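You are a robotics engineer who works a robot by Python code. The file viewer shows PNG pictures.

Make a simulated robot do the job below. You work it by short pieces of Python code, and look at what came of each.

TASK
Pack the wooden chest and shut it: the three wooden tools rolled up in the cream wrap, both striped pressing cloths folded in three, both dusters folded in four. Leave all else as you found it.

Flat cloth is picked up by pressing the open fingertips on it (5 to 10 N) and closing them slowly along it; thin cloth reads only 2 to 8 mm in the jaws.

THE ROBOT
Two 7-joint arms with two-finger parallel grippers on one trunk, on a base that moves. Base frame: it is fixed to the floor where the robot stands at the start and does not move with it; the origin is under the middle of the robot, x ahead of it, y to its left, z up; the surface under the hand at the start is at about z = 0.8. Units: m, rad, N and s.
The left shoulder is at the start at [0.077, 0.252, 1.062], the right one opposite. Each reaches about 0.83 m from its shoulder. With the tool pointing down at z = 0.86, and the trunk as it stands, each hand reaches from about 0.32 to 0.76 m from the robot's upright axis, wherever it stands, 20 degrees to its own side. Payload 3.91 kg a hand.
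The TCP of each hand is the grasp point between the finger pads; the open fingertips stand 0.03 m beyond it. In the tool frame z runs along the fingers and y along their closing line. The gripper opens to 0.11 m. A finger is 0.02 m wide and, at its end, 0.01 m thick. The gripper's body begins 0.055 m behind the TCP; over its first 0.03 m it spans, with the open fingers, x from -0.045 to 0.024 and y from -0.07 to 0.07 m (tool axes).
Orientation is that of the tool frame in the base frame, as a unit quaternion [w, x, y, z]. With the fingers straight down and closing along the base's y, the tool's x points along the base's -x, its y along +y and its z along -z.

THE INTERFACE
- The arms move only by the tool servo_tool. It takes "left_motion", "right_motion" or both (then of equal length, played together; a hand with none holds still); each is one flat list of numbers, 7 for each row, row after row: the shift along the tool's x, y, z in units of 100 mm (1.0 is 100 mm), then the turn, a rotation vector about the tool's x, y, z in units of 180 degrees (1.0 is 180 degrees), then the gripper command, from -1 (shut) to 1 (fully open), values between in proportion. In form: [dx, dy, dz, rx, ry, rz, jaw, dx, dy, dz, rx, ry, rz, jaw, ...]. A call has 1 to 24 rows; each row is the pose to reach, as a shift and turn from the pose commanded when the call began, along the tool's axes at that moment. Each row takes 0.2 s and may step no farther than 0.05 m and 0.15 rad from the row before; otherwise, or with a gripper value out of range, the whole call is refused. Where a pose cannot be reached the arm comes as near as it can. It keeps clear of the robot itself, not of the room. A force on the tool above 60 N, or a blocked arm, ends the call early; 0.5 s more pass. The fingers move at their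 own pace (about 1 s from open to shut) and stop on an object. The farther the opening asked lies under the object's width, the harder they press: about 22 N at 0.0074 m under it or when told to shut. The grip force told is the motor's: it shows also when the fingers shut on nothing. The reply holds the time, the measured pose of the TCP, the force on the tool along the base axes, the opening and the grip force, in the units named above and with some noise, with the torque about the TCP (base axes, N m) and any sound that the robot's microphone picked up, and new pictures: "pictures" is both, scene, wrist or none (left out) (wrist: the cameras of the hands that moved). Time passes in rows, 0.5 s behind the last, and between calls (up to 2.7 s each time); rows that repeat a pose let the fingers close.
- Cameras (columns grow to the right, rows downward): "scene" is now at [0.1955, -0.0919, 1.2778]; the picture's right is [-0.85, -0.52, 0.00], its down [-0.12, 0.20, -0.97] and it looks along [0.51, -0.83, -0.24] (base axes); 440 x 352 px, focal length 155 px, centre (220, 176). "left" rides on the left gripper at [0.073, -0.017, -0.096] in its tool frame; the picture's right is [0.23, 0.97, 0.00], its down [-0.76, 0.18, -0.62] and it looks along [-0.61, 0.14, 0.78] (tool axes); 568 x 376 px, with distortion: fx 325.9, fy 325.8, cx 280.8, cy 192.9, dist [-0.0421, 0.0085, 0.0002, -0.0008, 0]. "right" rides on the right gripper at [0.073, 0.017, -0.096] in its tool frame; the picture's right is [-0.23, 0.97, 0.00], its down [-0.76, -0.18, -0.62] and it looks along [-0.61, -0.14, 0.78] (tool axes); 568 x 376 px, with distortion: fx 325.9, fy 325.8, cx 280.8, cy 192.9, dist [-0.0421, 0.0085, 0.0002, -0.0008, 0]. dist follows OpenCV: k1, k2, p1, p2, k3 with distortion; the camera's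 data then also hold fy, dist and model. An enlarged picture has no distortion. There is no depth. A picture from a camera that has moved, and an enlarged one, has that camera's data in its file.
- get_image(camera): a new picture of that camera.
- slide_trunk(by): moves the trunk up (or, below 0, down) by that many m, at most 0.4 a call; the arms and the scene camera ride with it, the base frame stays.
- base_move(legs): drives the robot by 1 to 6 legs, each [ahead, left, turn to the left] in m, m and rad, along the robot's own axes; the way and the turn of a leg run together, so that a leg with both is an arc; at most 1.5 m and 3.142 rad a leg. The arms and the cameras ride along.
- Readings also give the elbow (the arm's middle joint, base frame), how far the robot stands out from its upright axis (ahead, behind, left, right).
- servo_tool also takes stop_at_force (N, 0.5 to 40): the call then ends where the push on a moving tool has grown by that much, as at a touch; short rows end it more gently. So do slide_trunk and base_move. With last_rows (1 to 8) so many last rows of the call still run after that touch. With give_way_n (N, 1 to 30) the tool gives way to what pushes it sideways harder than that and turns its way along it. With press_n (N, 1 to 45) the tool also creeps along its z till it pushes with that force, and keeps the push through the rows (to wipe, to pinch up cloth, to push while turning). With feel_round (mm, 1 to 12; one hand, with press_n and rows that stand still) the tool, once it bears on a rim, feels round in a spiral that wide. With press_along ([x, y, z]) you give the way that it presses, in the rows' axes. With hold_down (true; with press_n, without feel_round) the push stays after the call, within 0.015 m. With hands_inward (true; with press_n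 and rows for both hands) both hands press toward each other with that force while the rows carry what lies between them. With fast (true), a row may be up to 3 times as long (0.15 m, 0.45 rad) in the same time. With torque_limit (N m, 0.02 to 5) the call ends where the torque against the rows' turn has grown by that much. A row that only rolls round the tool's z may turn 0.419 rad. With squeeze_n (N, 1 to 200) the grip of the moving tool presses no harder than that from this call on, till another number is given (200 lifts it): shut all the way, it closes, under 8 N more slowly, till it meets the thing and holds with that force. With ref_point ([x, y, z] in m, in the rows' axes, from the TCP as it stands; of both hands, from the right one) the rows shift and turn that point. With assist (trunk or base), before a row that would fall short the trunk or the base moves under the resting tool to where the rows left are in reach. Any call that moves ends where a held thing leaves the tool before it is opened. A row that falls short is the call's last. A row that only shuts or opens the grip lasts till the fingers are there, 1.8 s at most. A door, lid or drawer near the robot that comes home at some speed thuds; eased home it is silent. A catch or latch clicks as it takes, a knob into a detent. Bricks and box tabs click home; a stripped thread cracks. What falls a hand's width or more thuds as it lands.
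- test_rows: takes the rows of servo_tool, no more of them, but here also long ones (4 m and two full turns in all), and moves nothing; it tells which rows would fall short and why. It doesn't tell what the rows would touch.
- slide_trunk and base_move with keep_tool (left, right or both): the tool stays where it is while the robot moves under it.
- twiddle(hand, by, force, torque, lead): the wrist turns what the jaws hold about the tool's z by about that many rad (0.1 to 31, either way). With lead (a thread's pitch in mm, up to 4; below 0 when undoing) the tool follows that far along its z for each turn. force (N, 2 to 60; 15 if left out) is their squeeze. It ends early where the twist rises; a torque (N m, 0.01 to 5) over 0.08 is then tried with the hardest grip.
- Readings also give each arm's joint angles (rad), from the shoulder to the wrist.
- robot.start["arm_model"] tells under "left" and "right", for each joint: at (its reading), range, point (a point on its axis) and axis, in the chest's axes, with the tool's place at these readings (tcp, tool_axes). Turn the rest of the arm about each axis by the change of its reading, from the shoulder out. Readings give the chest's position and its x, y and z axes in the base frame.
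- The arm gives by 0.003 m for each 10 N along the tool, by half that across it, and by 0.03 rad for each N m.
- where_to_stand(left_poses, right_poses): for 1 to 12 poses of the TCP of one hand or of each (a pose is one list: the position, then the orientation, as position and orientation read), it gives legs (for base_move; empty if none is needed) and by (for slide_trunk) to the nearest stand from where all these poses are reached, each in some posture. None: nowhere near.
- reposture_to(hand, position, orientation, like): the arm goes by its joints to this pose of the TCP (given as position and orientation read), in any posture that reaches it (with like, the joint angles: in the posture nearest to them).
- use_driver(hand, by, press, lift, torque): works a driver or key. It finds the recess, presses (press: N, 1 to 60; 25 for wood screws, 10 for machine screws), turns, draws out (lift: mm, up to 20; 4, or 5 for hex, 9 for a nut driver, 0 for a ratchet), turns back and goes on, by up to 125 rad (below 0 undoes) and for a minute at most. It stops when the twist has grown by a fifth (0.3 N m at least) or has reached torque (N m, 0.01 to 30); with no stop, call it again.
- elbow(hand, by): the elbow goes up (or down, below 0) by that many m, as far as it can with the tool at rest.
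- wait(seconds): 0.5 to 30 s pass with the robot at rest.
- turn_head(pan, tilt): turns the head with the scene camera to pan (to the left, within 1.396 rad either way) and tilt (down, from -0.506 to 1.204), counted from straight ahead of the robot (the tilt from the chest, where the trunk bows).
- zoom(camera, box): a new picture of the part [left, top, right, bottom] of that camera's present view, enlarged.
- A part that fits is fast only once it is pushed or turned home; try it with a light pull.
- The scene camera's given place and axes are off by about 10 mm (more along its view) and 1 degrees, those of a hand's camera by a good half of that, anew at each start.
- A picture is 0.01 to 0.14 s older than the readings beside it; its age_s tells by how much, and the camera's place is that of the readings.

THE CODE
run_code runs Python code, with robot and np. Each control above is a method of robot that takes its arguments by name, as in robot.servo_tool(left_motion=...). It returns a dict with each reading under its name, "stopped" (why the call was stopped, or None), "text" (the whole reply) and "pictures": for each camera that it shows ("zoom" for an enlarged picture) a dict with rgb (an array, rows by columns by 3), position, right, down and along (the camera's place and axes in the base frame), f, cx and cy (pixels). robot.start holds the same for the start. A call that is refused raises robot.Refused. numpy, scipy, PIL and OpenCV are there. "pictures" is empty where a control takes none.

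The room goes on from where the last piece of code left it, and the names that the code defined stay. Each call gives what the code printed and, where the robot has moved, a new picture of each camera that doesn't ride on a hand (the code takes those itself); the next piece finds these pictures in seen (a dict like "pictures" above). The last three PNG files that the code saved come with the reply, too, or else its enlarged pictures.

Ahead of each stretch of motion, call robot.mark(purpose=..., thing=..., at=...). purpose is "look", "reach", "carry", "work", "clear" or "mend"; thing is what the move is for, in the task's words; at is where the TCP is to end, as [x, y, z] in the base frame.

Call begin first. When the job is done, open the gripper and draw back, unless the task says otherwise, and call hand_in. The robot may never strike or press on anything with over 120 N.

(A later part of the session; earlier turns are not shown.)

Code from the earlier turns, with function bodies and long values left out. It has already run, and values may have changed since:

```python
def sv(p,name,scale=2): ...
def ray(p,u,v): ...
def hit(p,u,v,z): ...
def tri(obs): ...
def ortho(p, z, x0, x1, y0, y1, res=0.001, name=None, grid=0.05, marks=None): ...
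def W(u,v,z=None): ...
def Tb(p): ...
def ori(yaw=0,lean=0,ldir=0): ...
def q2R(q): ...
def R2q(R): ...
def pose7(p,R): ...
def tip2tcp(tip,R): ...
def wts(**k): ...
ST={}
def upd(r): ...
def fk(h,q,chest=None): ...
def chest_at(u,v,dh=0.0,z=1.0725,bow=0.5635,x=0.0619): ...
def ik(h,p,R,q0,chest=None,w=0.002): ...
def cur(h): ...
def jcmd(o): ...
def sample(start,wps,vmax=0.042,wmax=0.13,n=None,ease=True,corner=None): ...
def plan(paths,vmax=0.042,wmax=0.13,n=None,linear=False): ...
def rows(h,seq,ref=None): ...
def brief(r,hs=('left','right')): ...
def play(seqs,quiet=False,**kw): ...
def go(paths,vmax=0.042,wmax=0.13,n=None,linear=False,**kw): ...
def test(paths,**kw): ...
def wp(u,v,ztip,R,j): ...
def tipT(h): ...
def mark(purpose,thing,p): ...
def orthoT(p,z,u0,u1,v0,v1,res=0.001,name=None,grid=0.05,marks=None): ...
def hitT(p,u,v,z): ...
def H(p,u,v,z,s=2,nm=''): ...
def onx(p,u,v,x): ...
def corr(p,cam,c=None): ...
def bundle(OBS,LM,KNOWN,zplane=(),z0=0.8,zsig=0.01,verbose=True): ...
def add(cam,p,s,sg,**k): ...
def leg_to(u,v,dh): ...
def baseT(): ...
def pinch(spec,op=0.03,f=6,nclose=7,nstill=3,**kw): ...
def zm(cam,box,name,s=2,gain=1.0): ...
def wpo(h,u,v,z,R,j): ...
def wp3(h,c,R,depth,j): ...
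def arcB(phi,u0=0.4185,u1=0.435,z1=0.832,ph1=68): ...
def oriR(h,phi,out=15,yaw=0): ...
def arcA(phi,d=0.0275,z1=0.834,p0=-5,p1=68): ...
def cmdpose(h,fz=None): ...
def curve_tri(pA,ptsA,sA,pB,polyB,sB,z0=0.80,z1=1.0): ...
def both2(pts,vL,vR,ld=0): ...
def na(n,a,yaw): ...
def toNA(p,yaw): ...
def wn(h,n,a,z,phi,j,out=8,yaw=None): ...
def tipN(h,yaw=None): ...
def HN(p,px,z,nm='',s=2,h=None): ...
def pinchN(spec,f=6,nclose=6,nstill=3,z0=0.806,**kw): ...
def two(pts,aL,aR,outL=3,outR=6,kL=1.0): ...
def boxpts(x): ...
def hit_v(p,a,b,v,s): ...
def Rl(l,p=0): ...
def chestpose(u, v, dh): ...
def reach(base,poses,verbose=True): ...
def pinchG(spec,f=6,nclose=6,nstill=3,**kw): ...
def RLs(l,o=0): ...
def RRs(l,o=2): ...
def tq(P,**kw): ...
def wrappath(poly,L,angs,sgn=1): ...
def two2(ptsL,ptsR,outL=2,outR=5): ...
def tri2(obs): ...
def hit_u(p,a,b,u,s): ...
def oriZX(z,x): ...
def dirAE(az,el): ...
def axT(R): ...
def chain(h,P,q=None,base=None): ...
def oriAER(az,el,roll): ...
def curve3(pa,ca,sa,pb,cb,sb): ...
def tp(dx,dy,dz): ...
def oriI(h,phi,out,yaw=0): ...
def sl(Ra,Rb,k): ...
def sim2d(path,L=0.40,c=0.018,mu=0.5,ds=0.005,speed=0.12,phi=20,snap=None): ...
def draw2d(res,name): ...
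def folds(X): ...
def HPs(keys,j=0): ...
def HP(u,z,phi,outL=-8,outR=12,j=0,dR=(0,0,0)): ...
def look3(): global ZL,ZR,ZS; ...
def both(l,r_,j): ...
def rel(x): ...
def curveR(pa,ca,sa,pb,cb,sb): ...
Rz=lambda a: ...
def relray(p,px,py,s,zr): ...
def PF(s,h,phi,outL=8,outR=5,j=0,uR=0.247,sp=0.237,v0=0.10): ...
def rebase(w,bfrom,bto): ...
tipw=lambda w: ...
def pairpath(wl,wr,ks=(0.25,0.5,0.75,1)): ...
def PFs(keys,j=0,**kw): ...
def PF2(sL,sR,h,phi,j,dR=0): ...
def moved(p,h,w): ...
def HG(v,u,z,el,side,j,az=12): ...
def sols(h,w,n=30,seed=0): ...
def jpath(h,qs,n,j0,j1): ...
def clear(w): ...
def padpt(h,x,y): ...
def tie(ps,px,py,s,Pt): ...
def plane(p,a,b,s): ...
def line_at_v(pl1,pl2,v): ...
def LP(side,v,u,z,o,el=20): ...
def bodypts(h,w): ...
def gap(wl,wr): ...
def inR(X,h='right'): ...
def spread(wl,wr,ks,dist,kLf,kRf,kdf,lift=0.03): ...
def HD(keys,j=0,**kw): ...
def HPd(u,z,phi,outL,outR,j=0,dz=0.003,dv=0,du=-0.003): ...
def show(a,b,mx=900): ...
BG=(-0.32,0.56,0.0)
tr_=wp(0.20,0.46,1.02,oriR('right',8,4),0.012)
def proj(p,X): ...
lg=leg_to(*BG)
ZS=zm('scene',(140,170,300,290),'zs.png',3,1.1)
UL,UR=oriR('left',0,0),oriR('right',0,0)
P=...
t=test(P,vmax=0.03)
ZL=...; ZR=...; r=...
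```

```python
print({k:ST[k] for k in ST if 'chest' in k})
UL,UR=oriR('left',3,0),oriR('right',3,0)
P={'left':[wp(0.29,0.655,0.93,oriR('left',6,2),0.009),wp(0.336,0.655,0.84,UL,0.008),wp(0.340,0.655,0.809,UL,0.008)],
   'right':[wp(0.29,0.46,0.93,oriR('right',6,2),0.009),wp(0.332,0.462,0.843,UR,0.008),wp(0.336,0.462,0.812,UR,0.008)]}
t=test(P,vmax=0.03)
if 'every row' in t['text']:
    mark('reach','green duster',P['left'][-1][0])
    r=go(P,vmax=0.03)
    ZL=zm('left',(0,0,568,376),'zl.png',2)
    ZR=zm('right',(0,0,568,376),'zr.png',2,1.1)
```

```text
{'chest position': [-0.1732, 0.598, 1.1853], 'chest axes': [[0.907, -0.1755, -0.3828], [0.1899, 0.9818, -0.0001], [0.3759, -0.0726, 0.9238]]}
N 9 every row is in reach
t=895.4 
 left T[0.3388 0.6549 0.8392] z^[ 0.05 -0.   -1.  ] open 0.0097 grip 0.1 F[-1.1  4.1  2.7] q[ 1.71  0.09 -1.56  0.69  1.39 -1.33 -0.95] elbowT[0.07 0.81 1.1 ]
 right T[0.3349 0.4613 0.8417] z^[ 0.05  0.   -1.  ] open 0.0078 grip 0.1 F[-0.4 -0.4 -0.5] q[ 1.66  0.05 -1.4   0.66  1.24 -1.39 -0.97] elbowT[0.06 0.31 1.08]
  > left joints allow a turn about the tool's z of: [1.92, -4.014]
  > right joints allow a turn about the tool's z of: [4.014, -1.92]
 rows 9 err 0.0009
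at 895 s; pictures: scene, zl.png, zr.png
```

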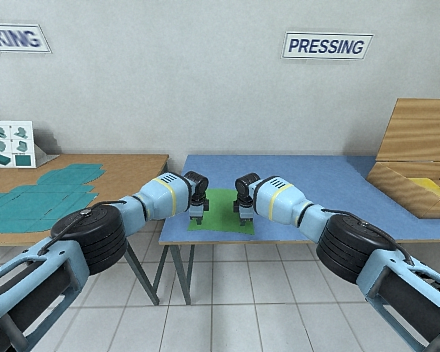

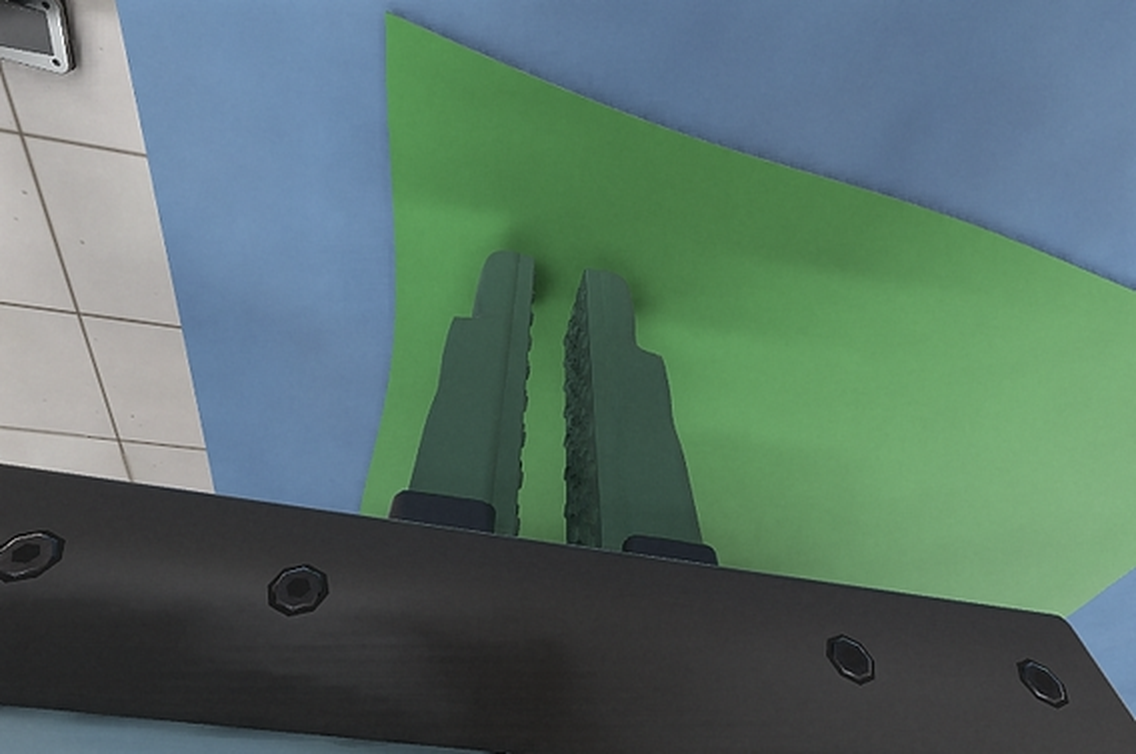

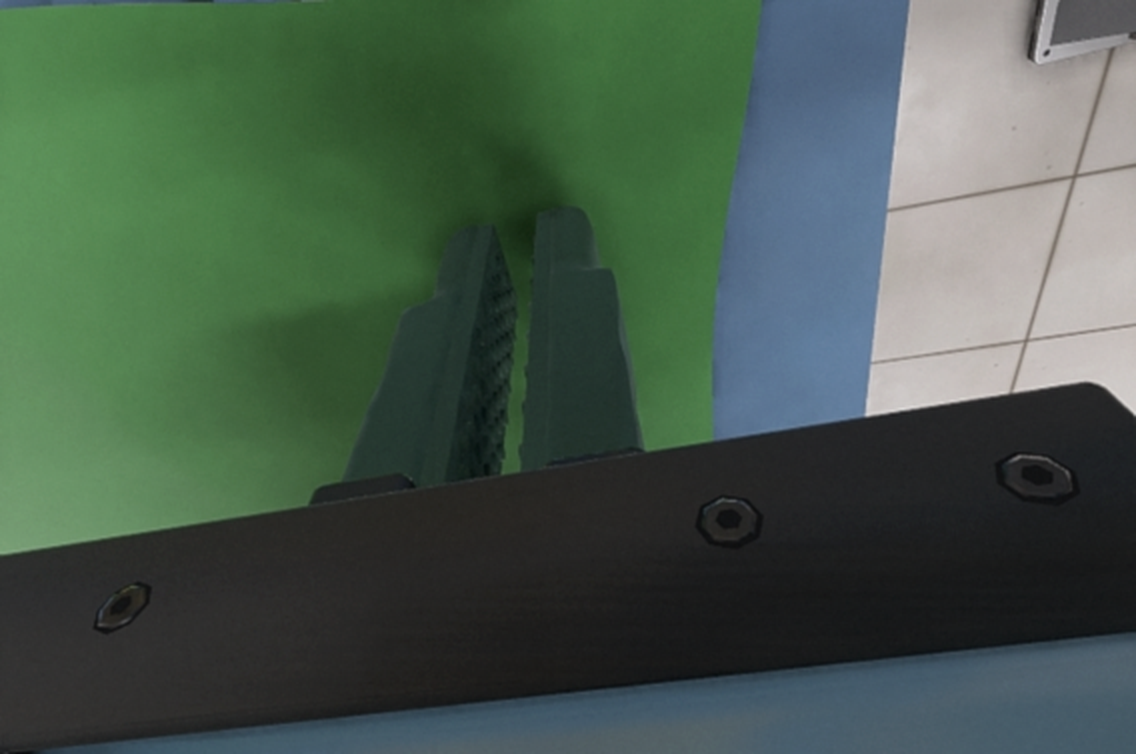

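```python
for nm,px in [('NL',(387,12)),('N',(395,250)),('N',(361,512)),('left side',(700,138)),('left side',(1134,290)),('edge',(119,0)),('edge',(214,492))]: H(ZL,*px,0.801,2,'L '+nm)
for nm,px in [('N',(762,0)),('N',(714,340)),('side',(200,2)),('edge',(909,0)),('edge',(866,412))]: H(ZR,*px,0.801,2,'R '+nm)
tl,tr=tipT('left'),tipT('right'); n=12
SL=[wp(*tl,UL,0.008)]*4+[wp(tl[0]-0.070*i/n,tl[1],tl[2],UL,0.008) for i in range(1,n+1)]
SR=[wp(*tr,UR,0.008)]*4+[wp(tr[0]-0.058*i/n,tr[1],tr[2],UR,0.008) for i in range(1,n+1)]
mark('work','green duster',SL[-1][0])
r=play({'left':SL,'right':SR},press_n=5)
print(tipT('left'),tipT('right'))
ZS=zm('scene',(160,180,280,270),'zs.png',3,1.1)
ZL=zm('left',(0,0,568,376),'zl.png',2)
ZR=zm('right',(0,0,568,376),'zr.png',2,1.1)
```

```text
L NL [0.3005 0.7028 0.801 ]
L N [0.3046 0.6558 0.801 ]
L N [0.2995 0.5624 0.801 ]
L left side [0.3642 0.6935 0.801 ]
L left side [0.4863 0.6807 0.801 ]
L edge [0.2551 0.6947 0.801 ]
L edge [0.2564 0.5647 0.801 ]
R N [0.2858 0.4245 0.801 ]
R N [0.2991 0.4972 0.801 ]
R side [0.3858 0.4028 0.801 ]
R edge [0.2607 0.43   0.801 ]
R edge [0.2604 0.5292 0.801 ]
t=899.1 
 left T[0.2686 0.6547 0.8325] z^[ 0.05 -0.   -1.  ] open 0.0093 grip 0.0 F[0.3 4.3 5.4] q[ 1.67  0.31 -1.58  1.22  1.3  -1.36 -0.62] elbowT[0.06 0.88 1.08]
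 right T[0.2787 0.4626 0.8362] z^[ 0.06 -0.   -1.  ] open 0.0072 grip 0.0 F[2.3 0.1 4.8] q[ 1.6   0.25 -1.41  1.13  1.17 -1.44 -0.7 ] elbowT[0.05 0.25 1.06]
  > left joints allow a turn about the tool's z of: [2.269, -4.363]
  > right joints allow a turn about the tool's z of: [4.363, -2.269]
 rows 16 err 0.0067
[0.27010767 0.65464238 0.80253938] [0.28052276 0.46245233 0.80625693]
at 899 s; pictures: scene, zs.png, zl.png, zr.png
```

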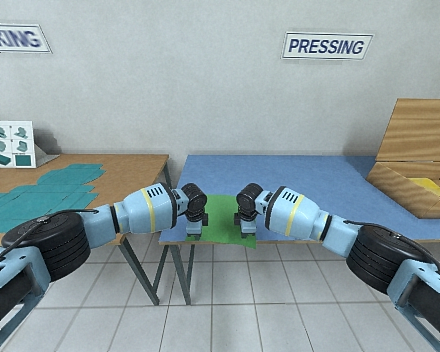

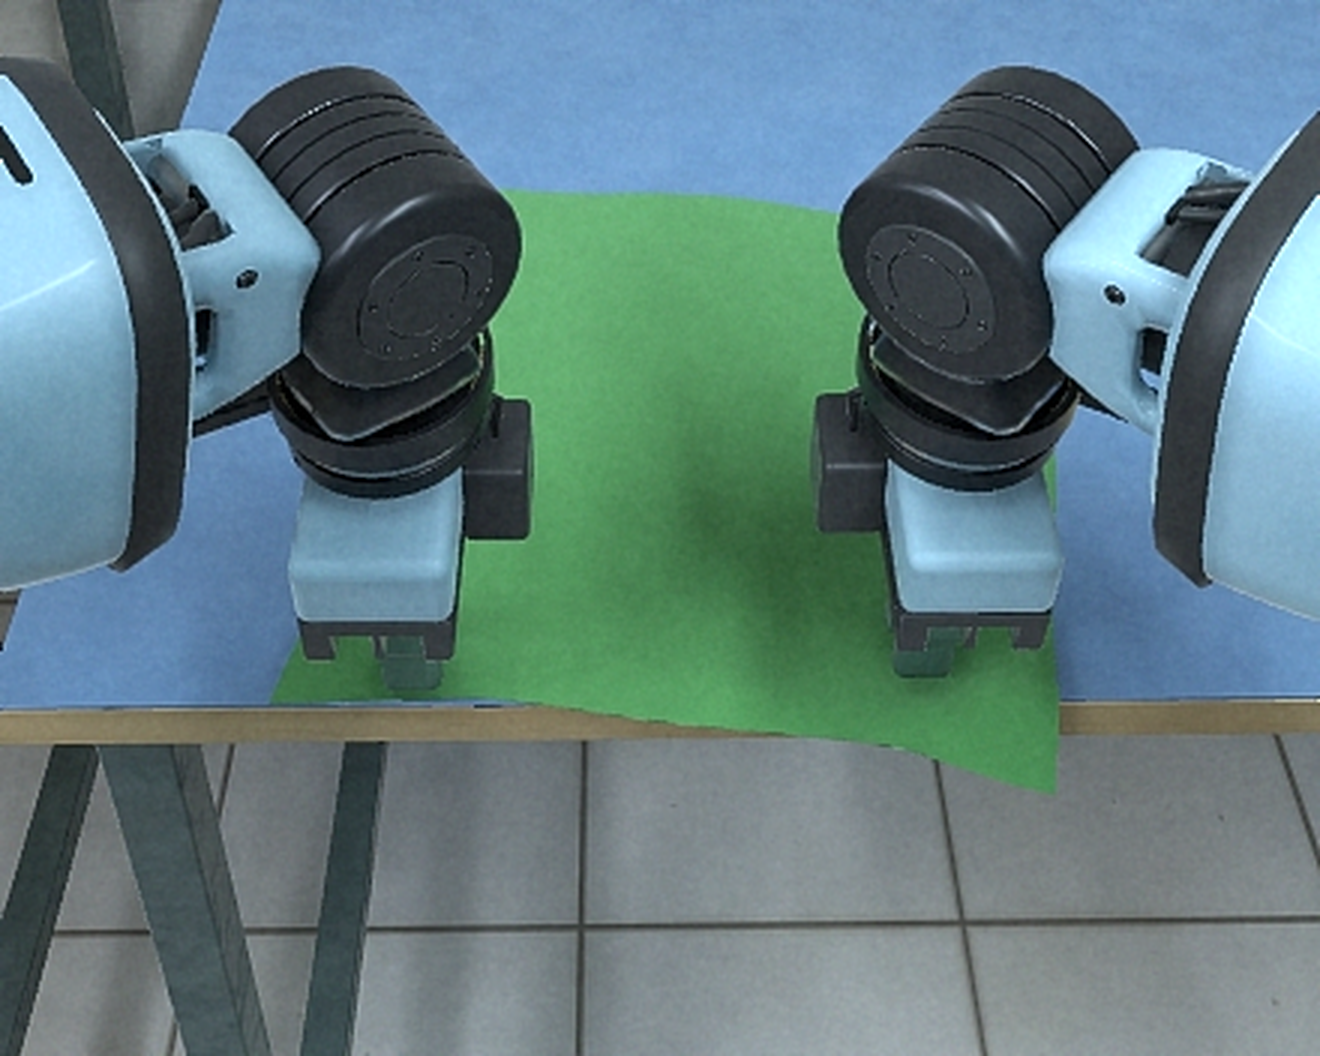

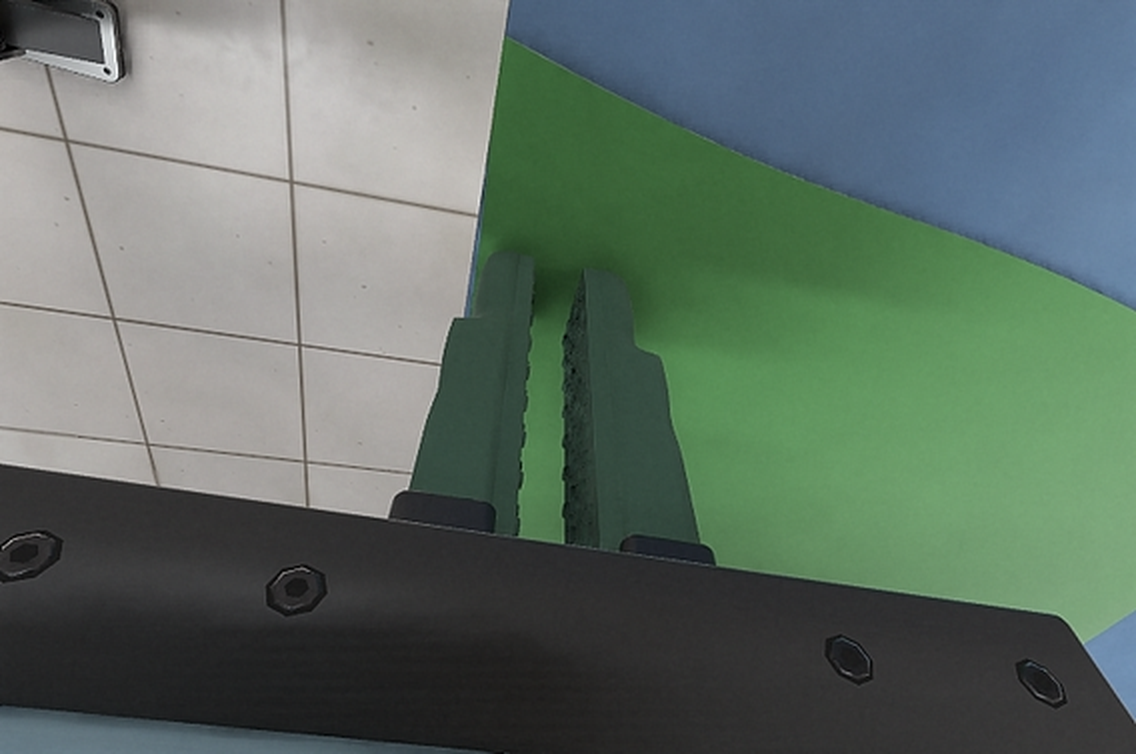

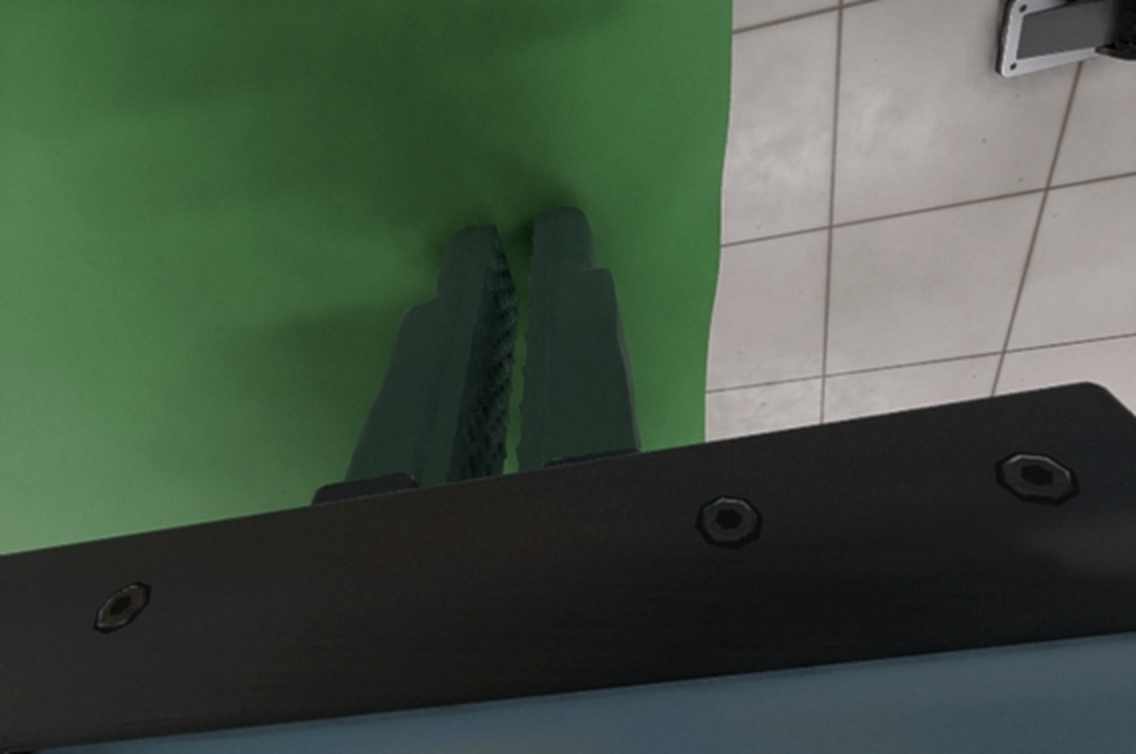

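```python
H(ZL,507,37,0.801,2,'NL');H(ZL,511,0,0.80,2,'edge')
mark('mend','green duster',wp(0.283,0.655,0.803,UL,0)[0])
r=play({'left':[wp(0.273,0.655,0.812,UL,0.008),wp(0.29,0.655,0.815,UL,0.008),wp(0.304,0.655,0.810,UL,0.008),wp(0.305,0.655,0.804,UL,0.008)]},quiet=True); brief(r,('left',))
tl=tipT('left'); n=6
SL=[wp(*tl,UL,0.008)]*4+[wp(tl[0]-0.023*i/n,tl[1],tl[2],UL,0.008) for i in range(1,n+1)]
r=play({'left':SL},press_n=7.5)
ZS=zm('scene',(160,180,280,270),'zs.png',3,1.1)
ZL=zm('left',(0,0,568,376),'zl.png',2)
```

```text
NL [0.2516 0.7042 0.801 ]
edge [0.2513 0.7097 0.8   ]
t=900.3 
 left T[0.3031 0.6545 0.8332] z^[ 0.05 -0.   -1.  ] open 0.0097 grip 0.0 F[-1.4  4.3  2.7] q[ 1.68  0.22 -1.55  0.99  1.32 -1.35 -0.76] elbowT[0.06 0.85 1.09]
  > left joints allow a turn about the tool's z of: [2.269, -3.84]
t=902.6 
 left T[0.2824 0.6544 0.8322] z^[ 0.06 -0.   -1.  ] open 0.0089 grip 0.0 F[1.7 4.  8.3] q[ 1.67  0.28 -1.56  1.14  1.29 -1.36 -0.68] elbowT[0.06 0.87 1.08]
  > left joints allow a turn about the tool's z of: [2.269, -4.363]
 rows 10 err 0.0027
at 903 s; pictures: scene, zs.png, zl.png
```

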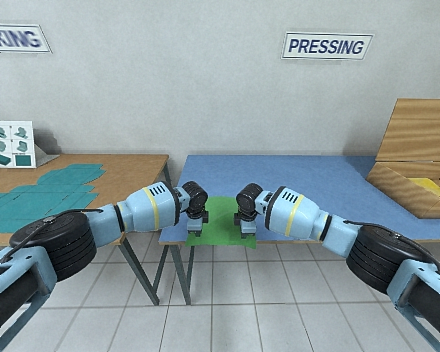

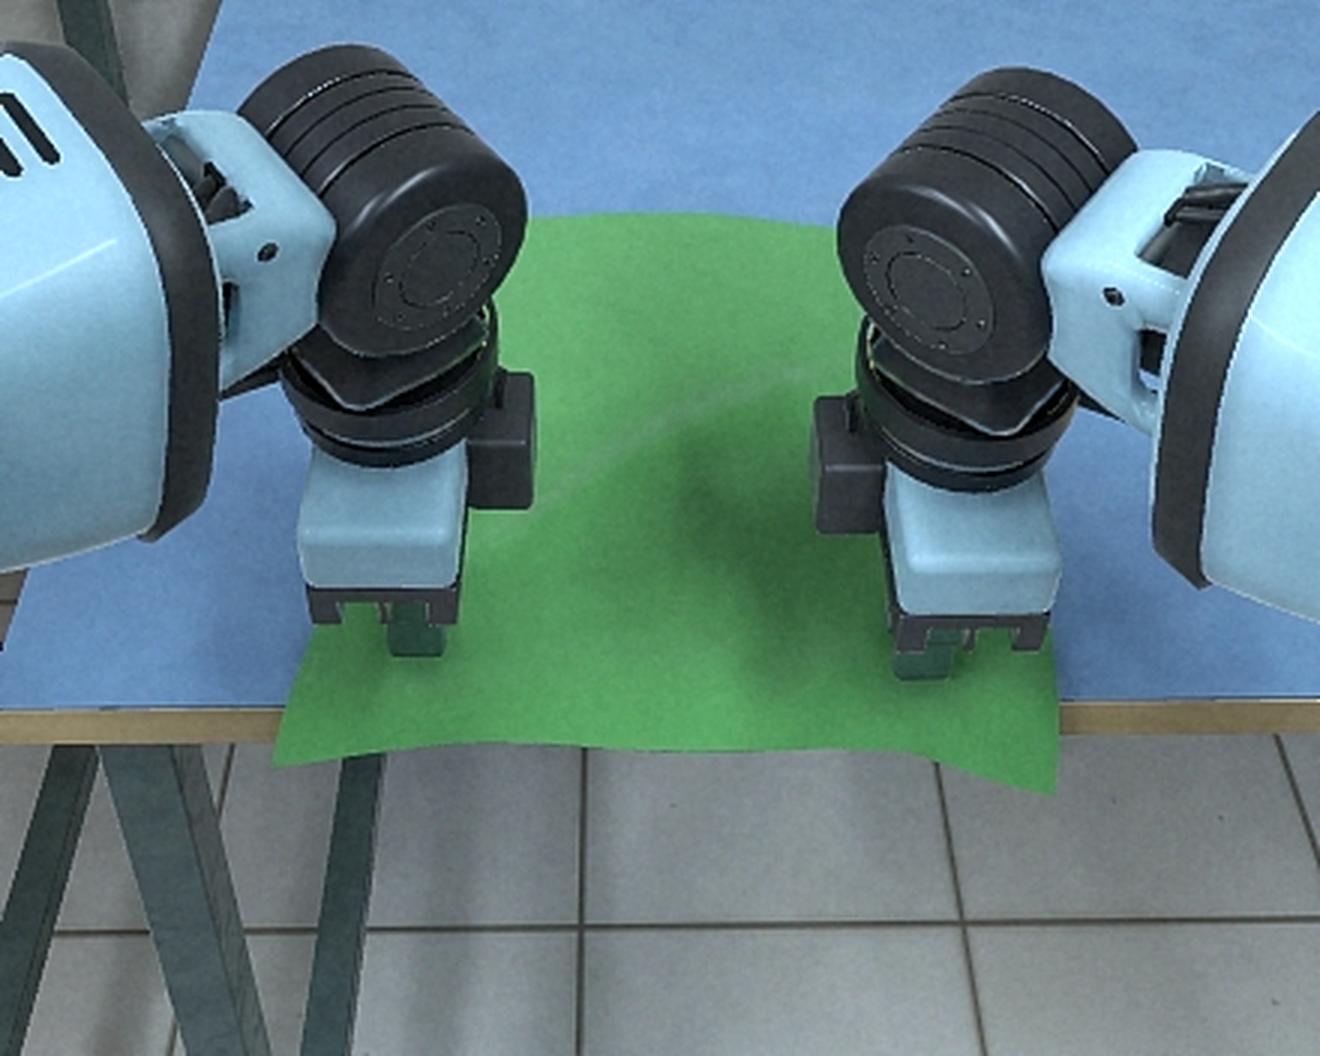

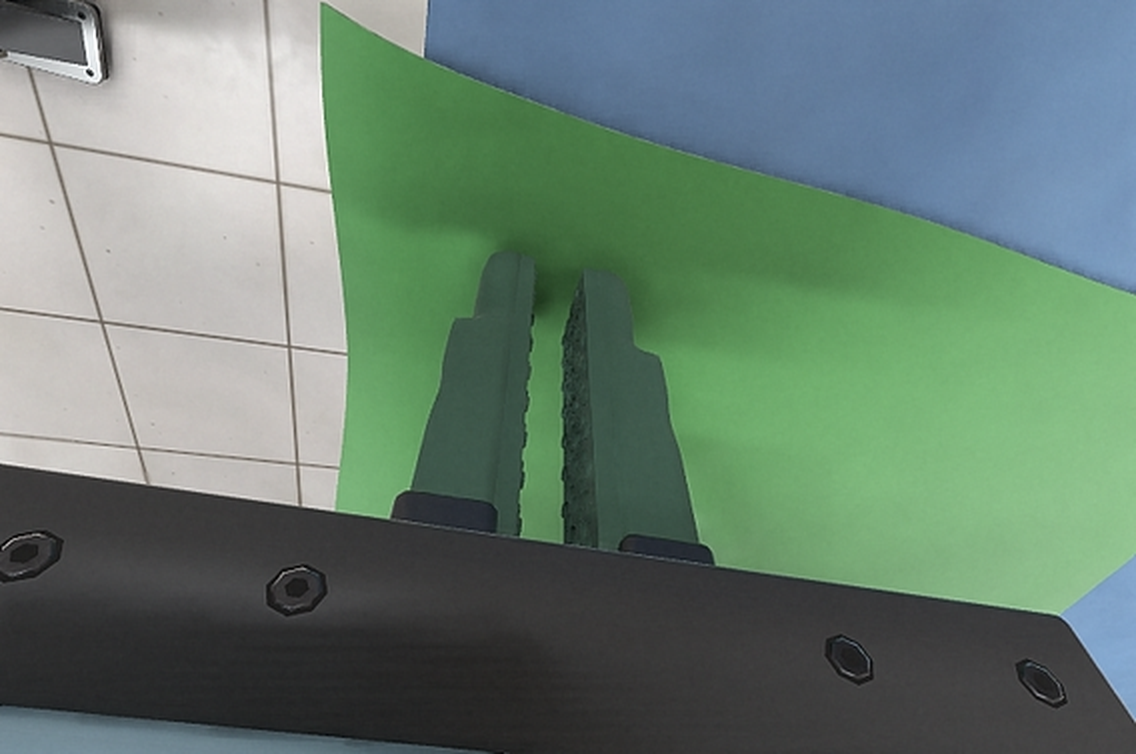

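```python
print(tri2([(ZS,273,767,3),(ZL,322,3,2)])); H(ZL,426,58,0.801,2,'edge at NL')
for z in (0.80,0.79,0.78): H(ZS,1056,795,z,3,'NR')
H(ZS,1060,700,0.801,3,'edge at NR');H(ZS,285,707,0.801,3,'edge at NL')
ZS0=ZS
def frontpath(h,v0,v1,side,u0):
    return [wp(u0-0.002,v0,0.822,oriR(h,5,1),0.008),wp(u0-0.03,v0+0.3*(v1-v0),0.86,oriR(h,28,5),0.018),wp(0.215,v0+0.7*(v1-v0),0.85,oriR(h,60,10),0.03),wp(0.195,v1,0.815,oriR(h,88,12),0.04),HG(v1,0.195,0.787,15,side,0.04)]
P={'left':frontpath('left',0.655,0.692,1,0.284),'right':frontpath('right',0.462,0.430,-1,0.28)}
print(axT(P['left'][-2][1]),axT(P['left'][-1][1]))
chain('left',P['left']);chain('right',P['right'])
t=test(P,vmax=0.03,wmax=0.13)
```

```text
(array([0.2321, 0.6998, 0.7896]), [0.0005, 0.0005])
edge at NL [0.2522 0.6977 0.801 ]
NR [0.2181 0.428  0.8   ]
NR [0.224  0.4254 0.79  ]
NR [0.2299 0.4228 0.78  ]
edge at NR [0.2533 0.4199 0.801 ]
edge at NL [0.2481 0.6967 0.801 ]
[[ 0.21  0.98 -0.01]
 [ 0.03  0.    1.  ]
 [ 0.98 -0.21 -0.03]] [[ 0.21  0.98  0.  ]
 [-0.25  0.05  0.97]
 [ 0.94 -0.2   0.26]]
left [ 1.69  0.33 -1.54  1.23  1.29 -1.36 -0.63] 0.0 elb [0.06 0.88 1.09] wr [0.26 0.66 1.04]
left [ 1.63  0.59 -1.52  1.81  0.82 -1.27 -0.27] 0.0 elb [0.02 0.96 1.08] wr [0.15 0.69 1.05]
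left [ 1.34  0.76 -1.61  2.1  -0.14 -1.19  0.06] 0.0 elb [-0.04  1.01  1.02] wr [0.03 0.72 0.96]
left [ 1.17  0.7  -1.82  1.85 -1.   -1.27  0.48] 0.0 elb [-0.07  1.    0.98] wr [-0.02  0.74  0.82]
left [ 1.09  0.54 -1.88  1.47 -1.32 -1.46  0.76] 0.0 elb [-0.07  0.95  0.94] wr [-0.01  0.74  0.73]
right [ 1.61  0.28 -1.4   1.21  1.17 -1.45 -0.67] 0.0 elb [0.05 0.24 1.07] wr [0.26 0.46 1.04]
right [ 1.52  0.54 -1.38  1.79  0.76 -1.35 -0.35] 0.0 elb [0.01 0.16 1.05] wr [0.15 0.43 1.05]
right [ 1.23  0.71 -1.47  2.08 -0.14 -1.17 -0.05] 0.0 elb [-0.06  0.11  1.  ] wr [0.03 0.4  0.96]
right [ 1.08  0.68 -1.69  1.83 -1.03 -1.19  0.42] 0.0 elb [-0.09  0.12  0.96] wr [-0.02  0.38  0.82]
right [ 1.03  0.52 -1.77  1.45 -1.39 -1.38  0.74] 0.0 elb [-0.09  0.16  0.93] wr [-0.01  0.39  0.73]
N 15 every row is in reach
at 903 s; pictures: scene
```

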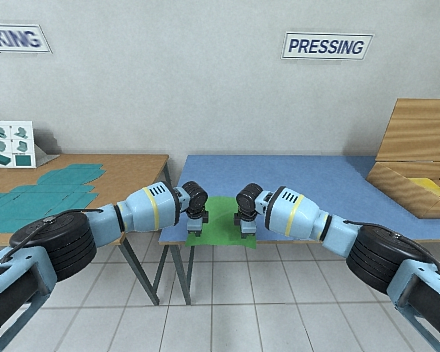

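```python
P['left'][-1]=HG(0.692,0.200,0.780,18,1,0.042); P['right'][-1]=HG(0.428,0.202,0.773,20,-1,0.05)
mark('reach','green duster',P['left'][-1][0])
r=go(P,vmax=0.03,wmax=0.13)
ZS=zm('scene',(165,205,275,285),'zs.png',3,1.1)
ZL=zm('left',(150,0,420,220),'zl.png',2)
ZR=zm('right',(140,0,410,220),'zr.png',2,1.3)
```

```text
t=906.2 
 left T[0.1691 0.6983 0.7687] z^[ 0.93 -0.2   0.31] open 0.0420 grip 0.1 F[-1.  -0.9  1.7] q[ 1.05  0.5  -1.85  1.37 -1.39 -1.48  0.82] elbowT[-0.07  0.94  0.93]
 right T[0.1726 0.4221 0.7598] z^[0.92 0.19 0.34] open 0.0502 grip 0.1 F[-0.9  0.3  0.5] q[ 0.96  0.44 -1.7   1.25 -1.52 -1.4   0.86] elbowT[-0.1   0.19  0.91]
  > left joints allow a turn about the tool's z of: [3.84, -2.094]
  > right joints allow a turn about the tool's z of: [2.094, -3.84]
 rows 15 err 0.0037
at 906 s; pictures: scene, zs.png, zl.png, zr.png
```

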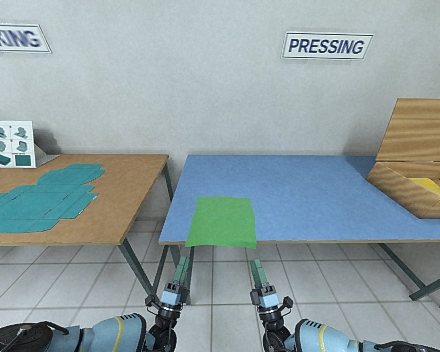

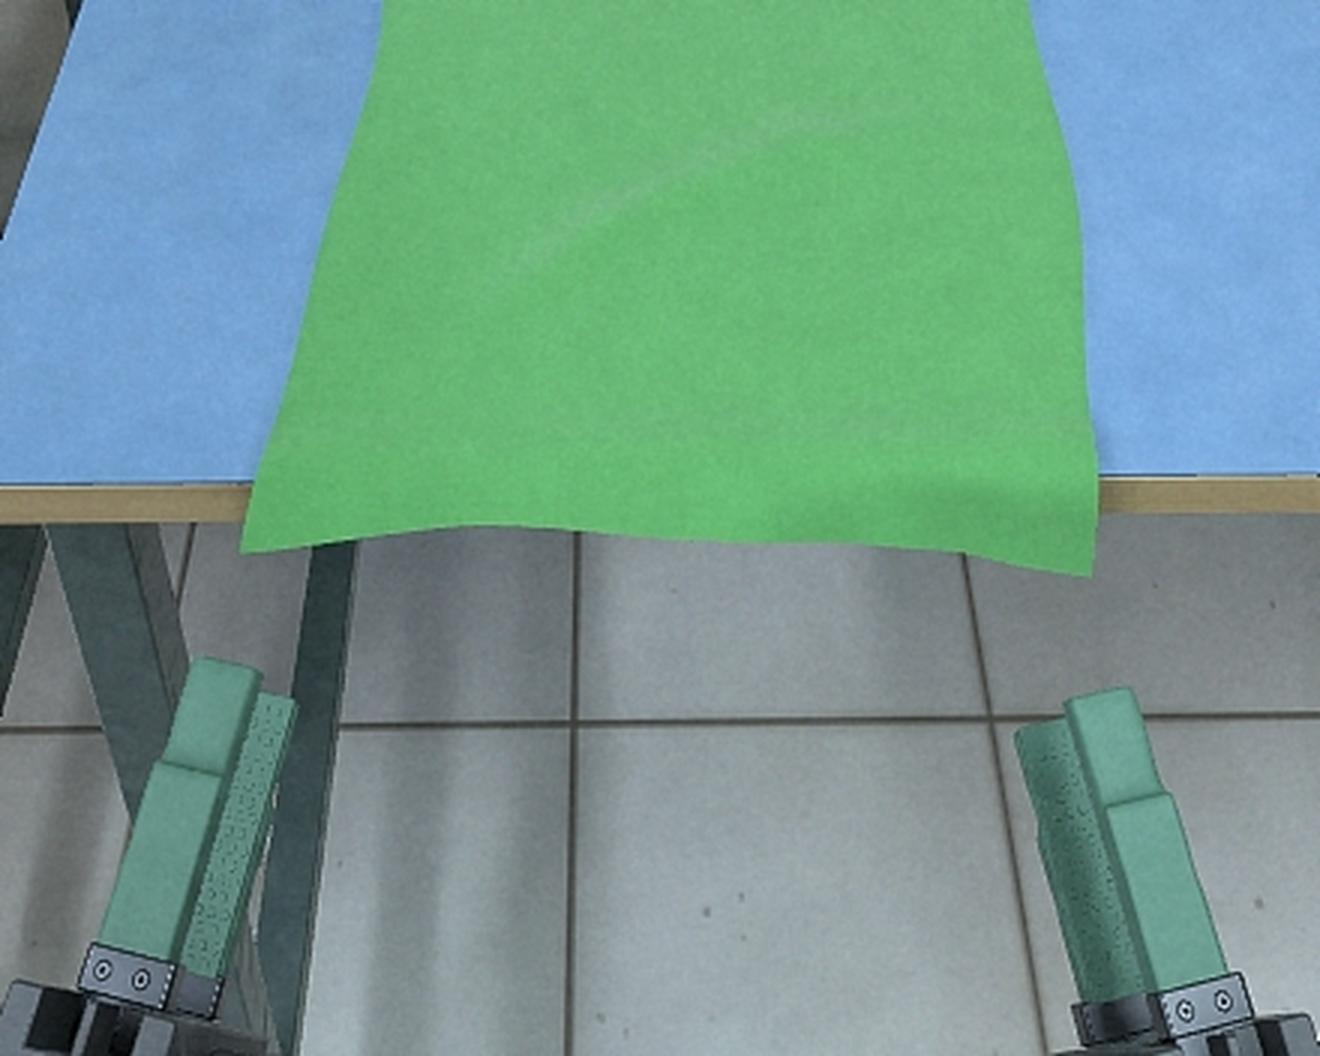

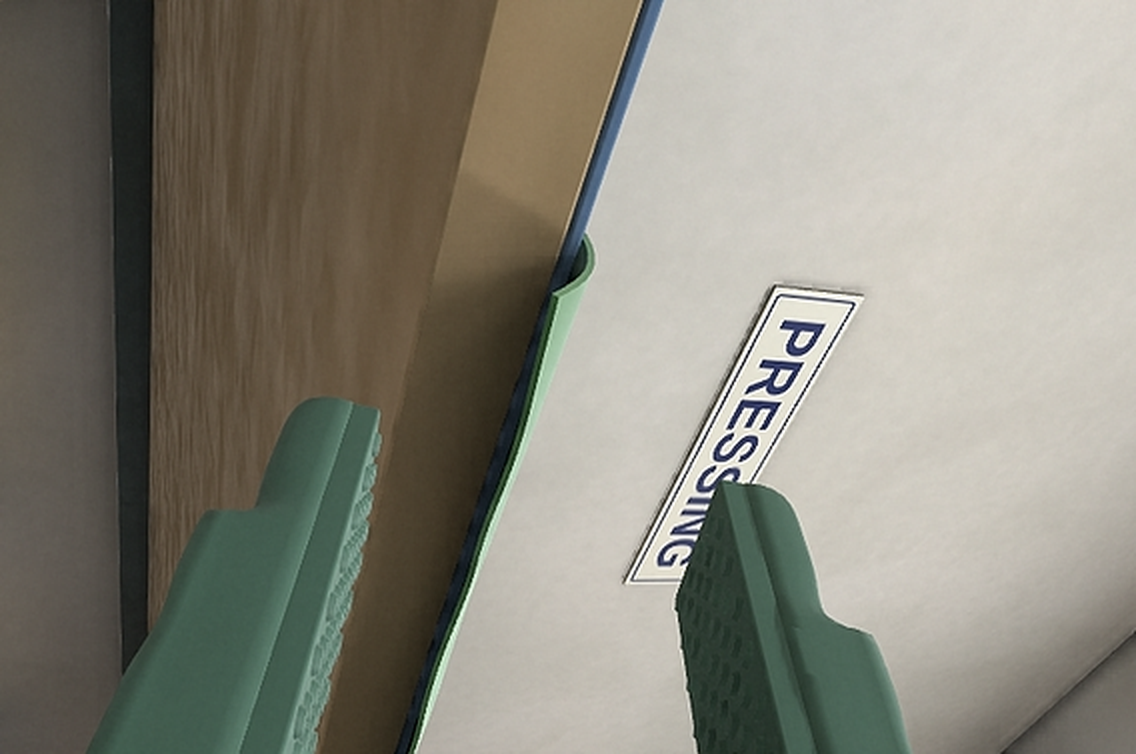

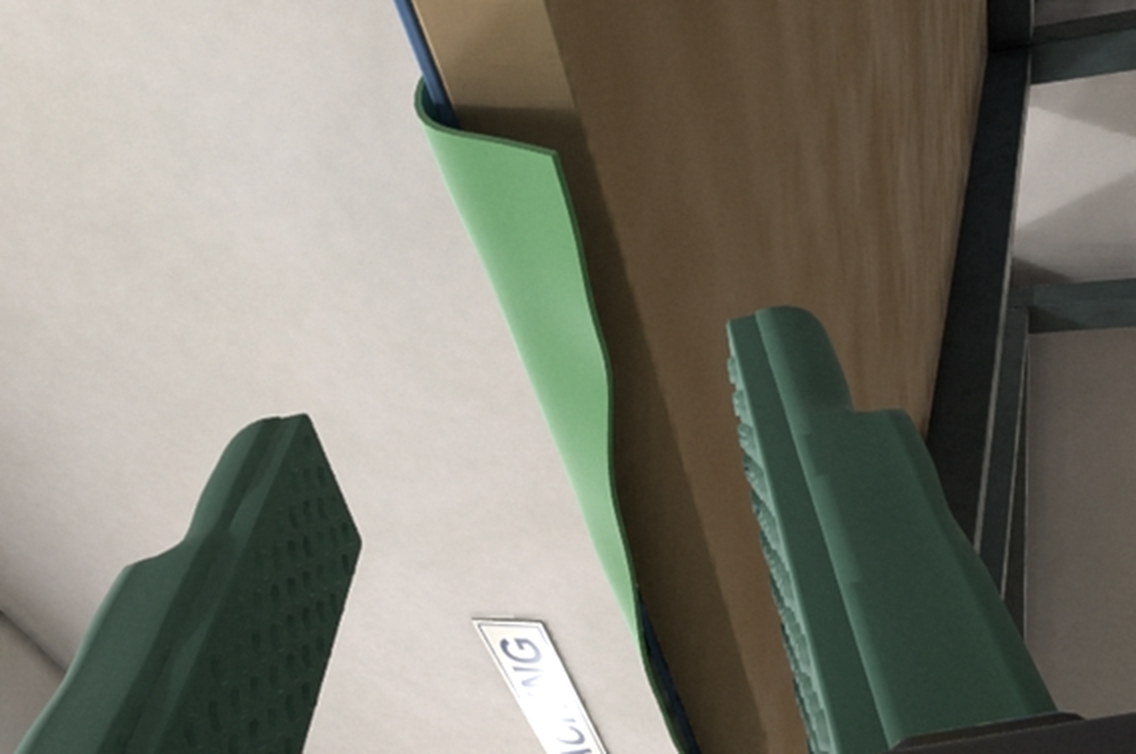

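```python
print(tipT('left'),tipT('right'))
# lower pad inner-top tip corner
for h,sx in (('left',1),('right',-1)):
    o=ST[h+'_opening'] if h+'_opening' in ST else None
    print(h,o,[padpt(h,x,y) for x in(0.01,-0.01) for y in (0.021,-0.021)])
SL_=tie(ZS,295,700,3,padpt('left',-0.009,-0.021)); SR_=tie(ZS,1016,733,3,padpt('right',-0.009,0.025))
print('NL',tri2([(SL_,241,553,3),(ZL,553,294,2)])); print('NR',tri2([(SR_,1092,577,3),(ZR,556,152,2)]))
eS=((30,485),(1300,475))
print('L edge',line_at_v(plane(SL_,*eS,3),plane(ZL,(662,0),(586,230),2),0.70))
print('R edge',line_at_v(plane(SR_,*eS,3),plane(ZR,(394,0),(425,78),2),0.42))
eS2=((30,524),(1300,512))
print('L low',line_at_v(plane(SL_,*eS2,3),plane(ZL,(496,0),(430,290),2),0.70))
print('R low',line_at_v(plane(SR_,*eS2,3),plane(ZR,(543,0),(590,150),2),0.42))
curve3(ZR,[(500,142),(455,130),(425,120)],2,SR_,[(1092,577),(1096,530),(1099,480),(1092,420)],3)
curve3(ZR,[(585,270),(610,375)],2,SR_,[(1092,577),(1020,563),(950,551),(850,544)],3)
curve3(ZL,[(540,370),(515,470),(470,590)],2,SL_,[(241,553),(350,541),(480,525),(600,533)],3)
```

```text
[0.19694887 0.6922154  0.77797122] [0.20020536 0.42786395 0.77005548]
left 0.042 [array([0.1927, 0.7033, 0.798 ]), array([0.2054, 0.7007, 0.7581]), array([0.1885, 0.6837, 0.7979]), array([0.2012, 0.6812, 0.7579])]
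right 0.0502 [array([0.2093, 0.4196, 0.7503]), array([0.1952, 0.4166, 0.7898]), array([0.2052, 0.4391, 0.7503]), array([0.1911, 0.4362, 0.7898])]
delta [0.0004 0.0033 0.0008]
delta [ 0.0065 -0.0092  0.0052]
NL (array([0.2329, 0.7011, 0.7868]), [0.0009, 0.0009])
NR (array([0.242 , 0.4118, 0.7766]), [0.0004, 0.0004])
L edge [0.2514 0.7    0.7972]
R edge [0.2614 0.42   0.8029]
L low [0.2519 0.7    0.7744]
R low [0.2619 0.42   0.7807]
   (array([0.2453, 0.4114, 0.7858]), [0.0, 0.0])
   (array([0.2502, 0.411 , 0.7948]), [0.0, 0.0])
   (array([0.2543, 0.4107, 0.8014]), [0.0, 0.0])
   (array([0.2446, 0.4318, 0.7792]), [0.0001, 0.0001])
   (array([0.2468, 0.4531, 0.7819]), [0.0, 0.0])
   (array([0.234 , 0.6858, 0.789 ]), [0.0001, 0.0001])
   (array([0.2356, 0.6631, 0.7912]), [0.0001, 0.0001])
   (array([0.2402, 0.6256, 0.7925]), [0.0, 0.0])
at 906 s; pictures: none, as the robot has not moved
```

```python
vl,vr=0.687,0.426
SLq=[(0.225,0.762,0.042,18),(0.243,0.769,0.042,18),(0.2445,0.779,0.038,18),(0.2448,0.788,0.032,18),(0.245,0.795,0.024,16)]
SRq=[(0.232,0.752,0.05,24),(0.255,0.765,0.05,28),(0.2555,0.782,0.044,28),(0.2515,0.792,0.036,25),(0.2485,0.800,0.026,20)]
P={'left':[LP(1,vl,*s) for s in SLq],'right':[LP(-1,vr,*s) for s in SRq]}
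t=test(P,vmax=0.009)
if 'every row' in t['text']:
    mark('reach','green duster',P['left'][-1][0])
    r=go(P,vmax=0.009)
    ZS=zm('scene',(165,205,275,285),'zs.png',3,1.1)
    ZL=zm('left',(170,30,390,220),'zl.png',2)
    ZR=zm('right',(160,10,380,200),'zr.png',2,1.3)
```

```text
N 9 every row is in reach
t=908.5 
 left T[0.2149 0.6935 0.7977] z^[ 0.94 -0.19  0.27] open 0.0239 grip 0.0 F[-1.5 -1.1  1.5] q[ 1.15  0.52 -1.82  1.42 -1.29 -1.37  0.78] elbowT[-0.05  0.95  0.95]
 right T[0.217  0.4201 0.8021] z^[0.92 0.19 0.34] open 0.0255 grip 0.1 F[-0.6  0.4  0.3] q[ 1.06  0.48 -1.67  1.33 -1.45 -1.32  0.82] elbowT[-0.07  0.18  0.93]
  > left joints allow a turn about the tool's z of: [4.014, -2.094]
  > right joints allow a turn about the tool's z of: [2.094, -3.84]
 rows 9 err 0.0016
at 909 s; pictures: scene, zs.png, zl.png, zr.png
```

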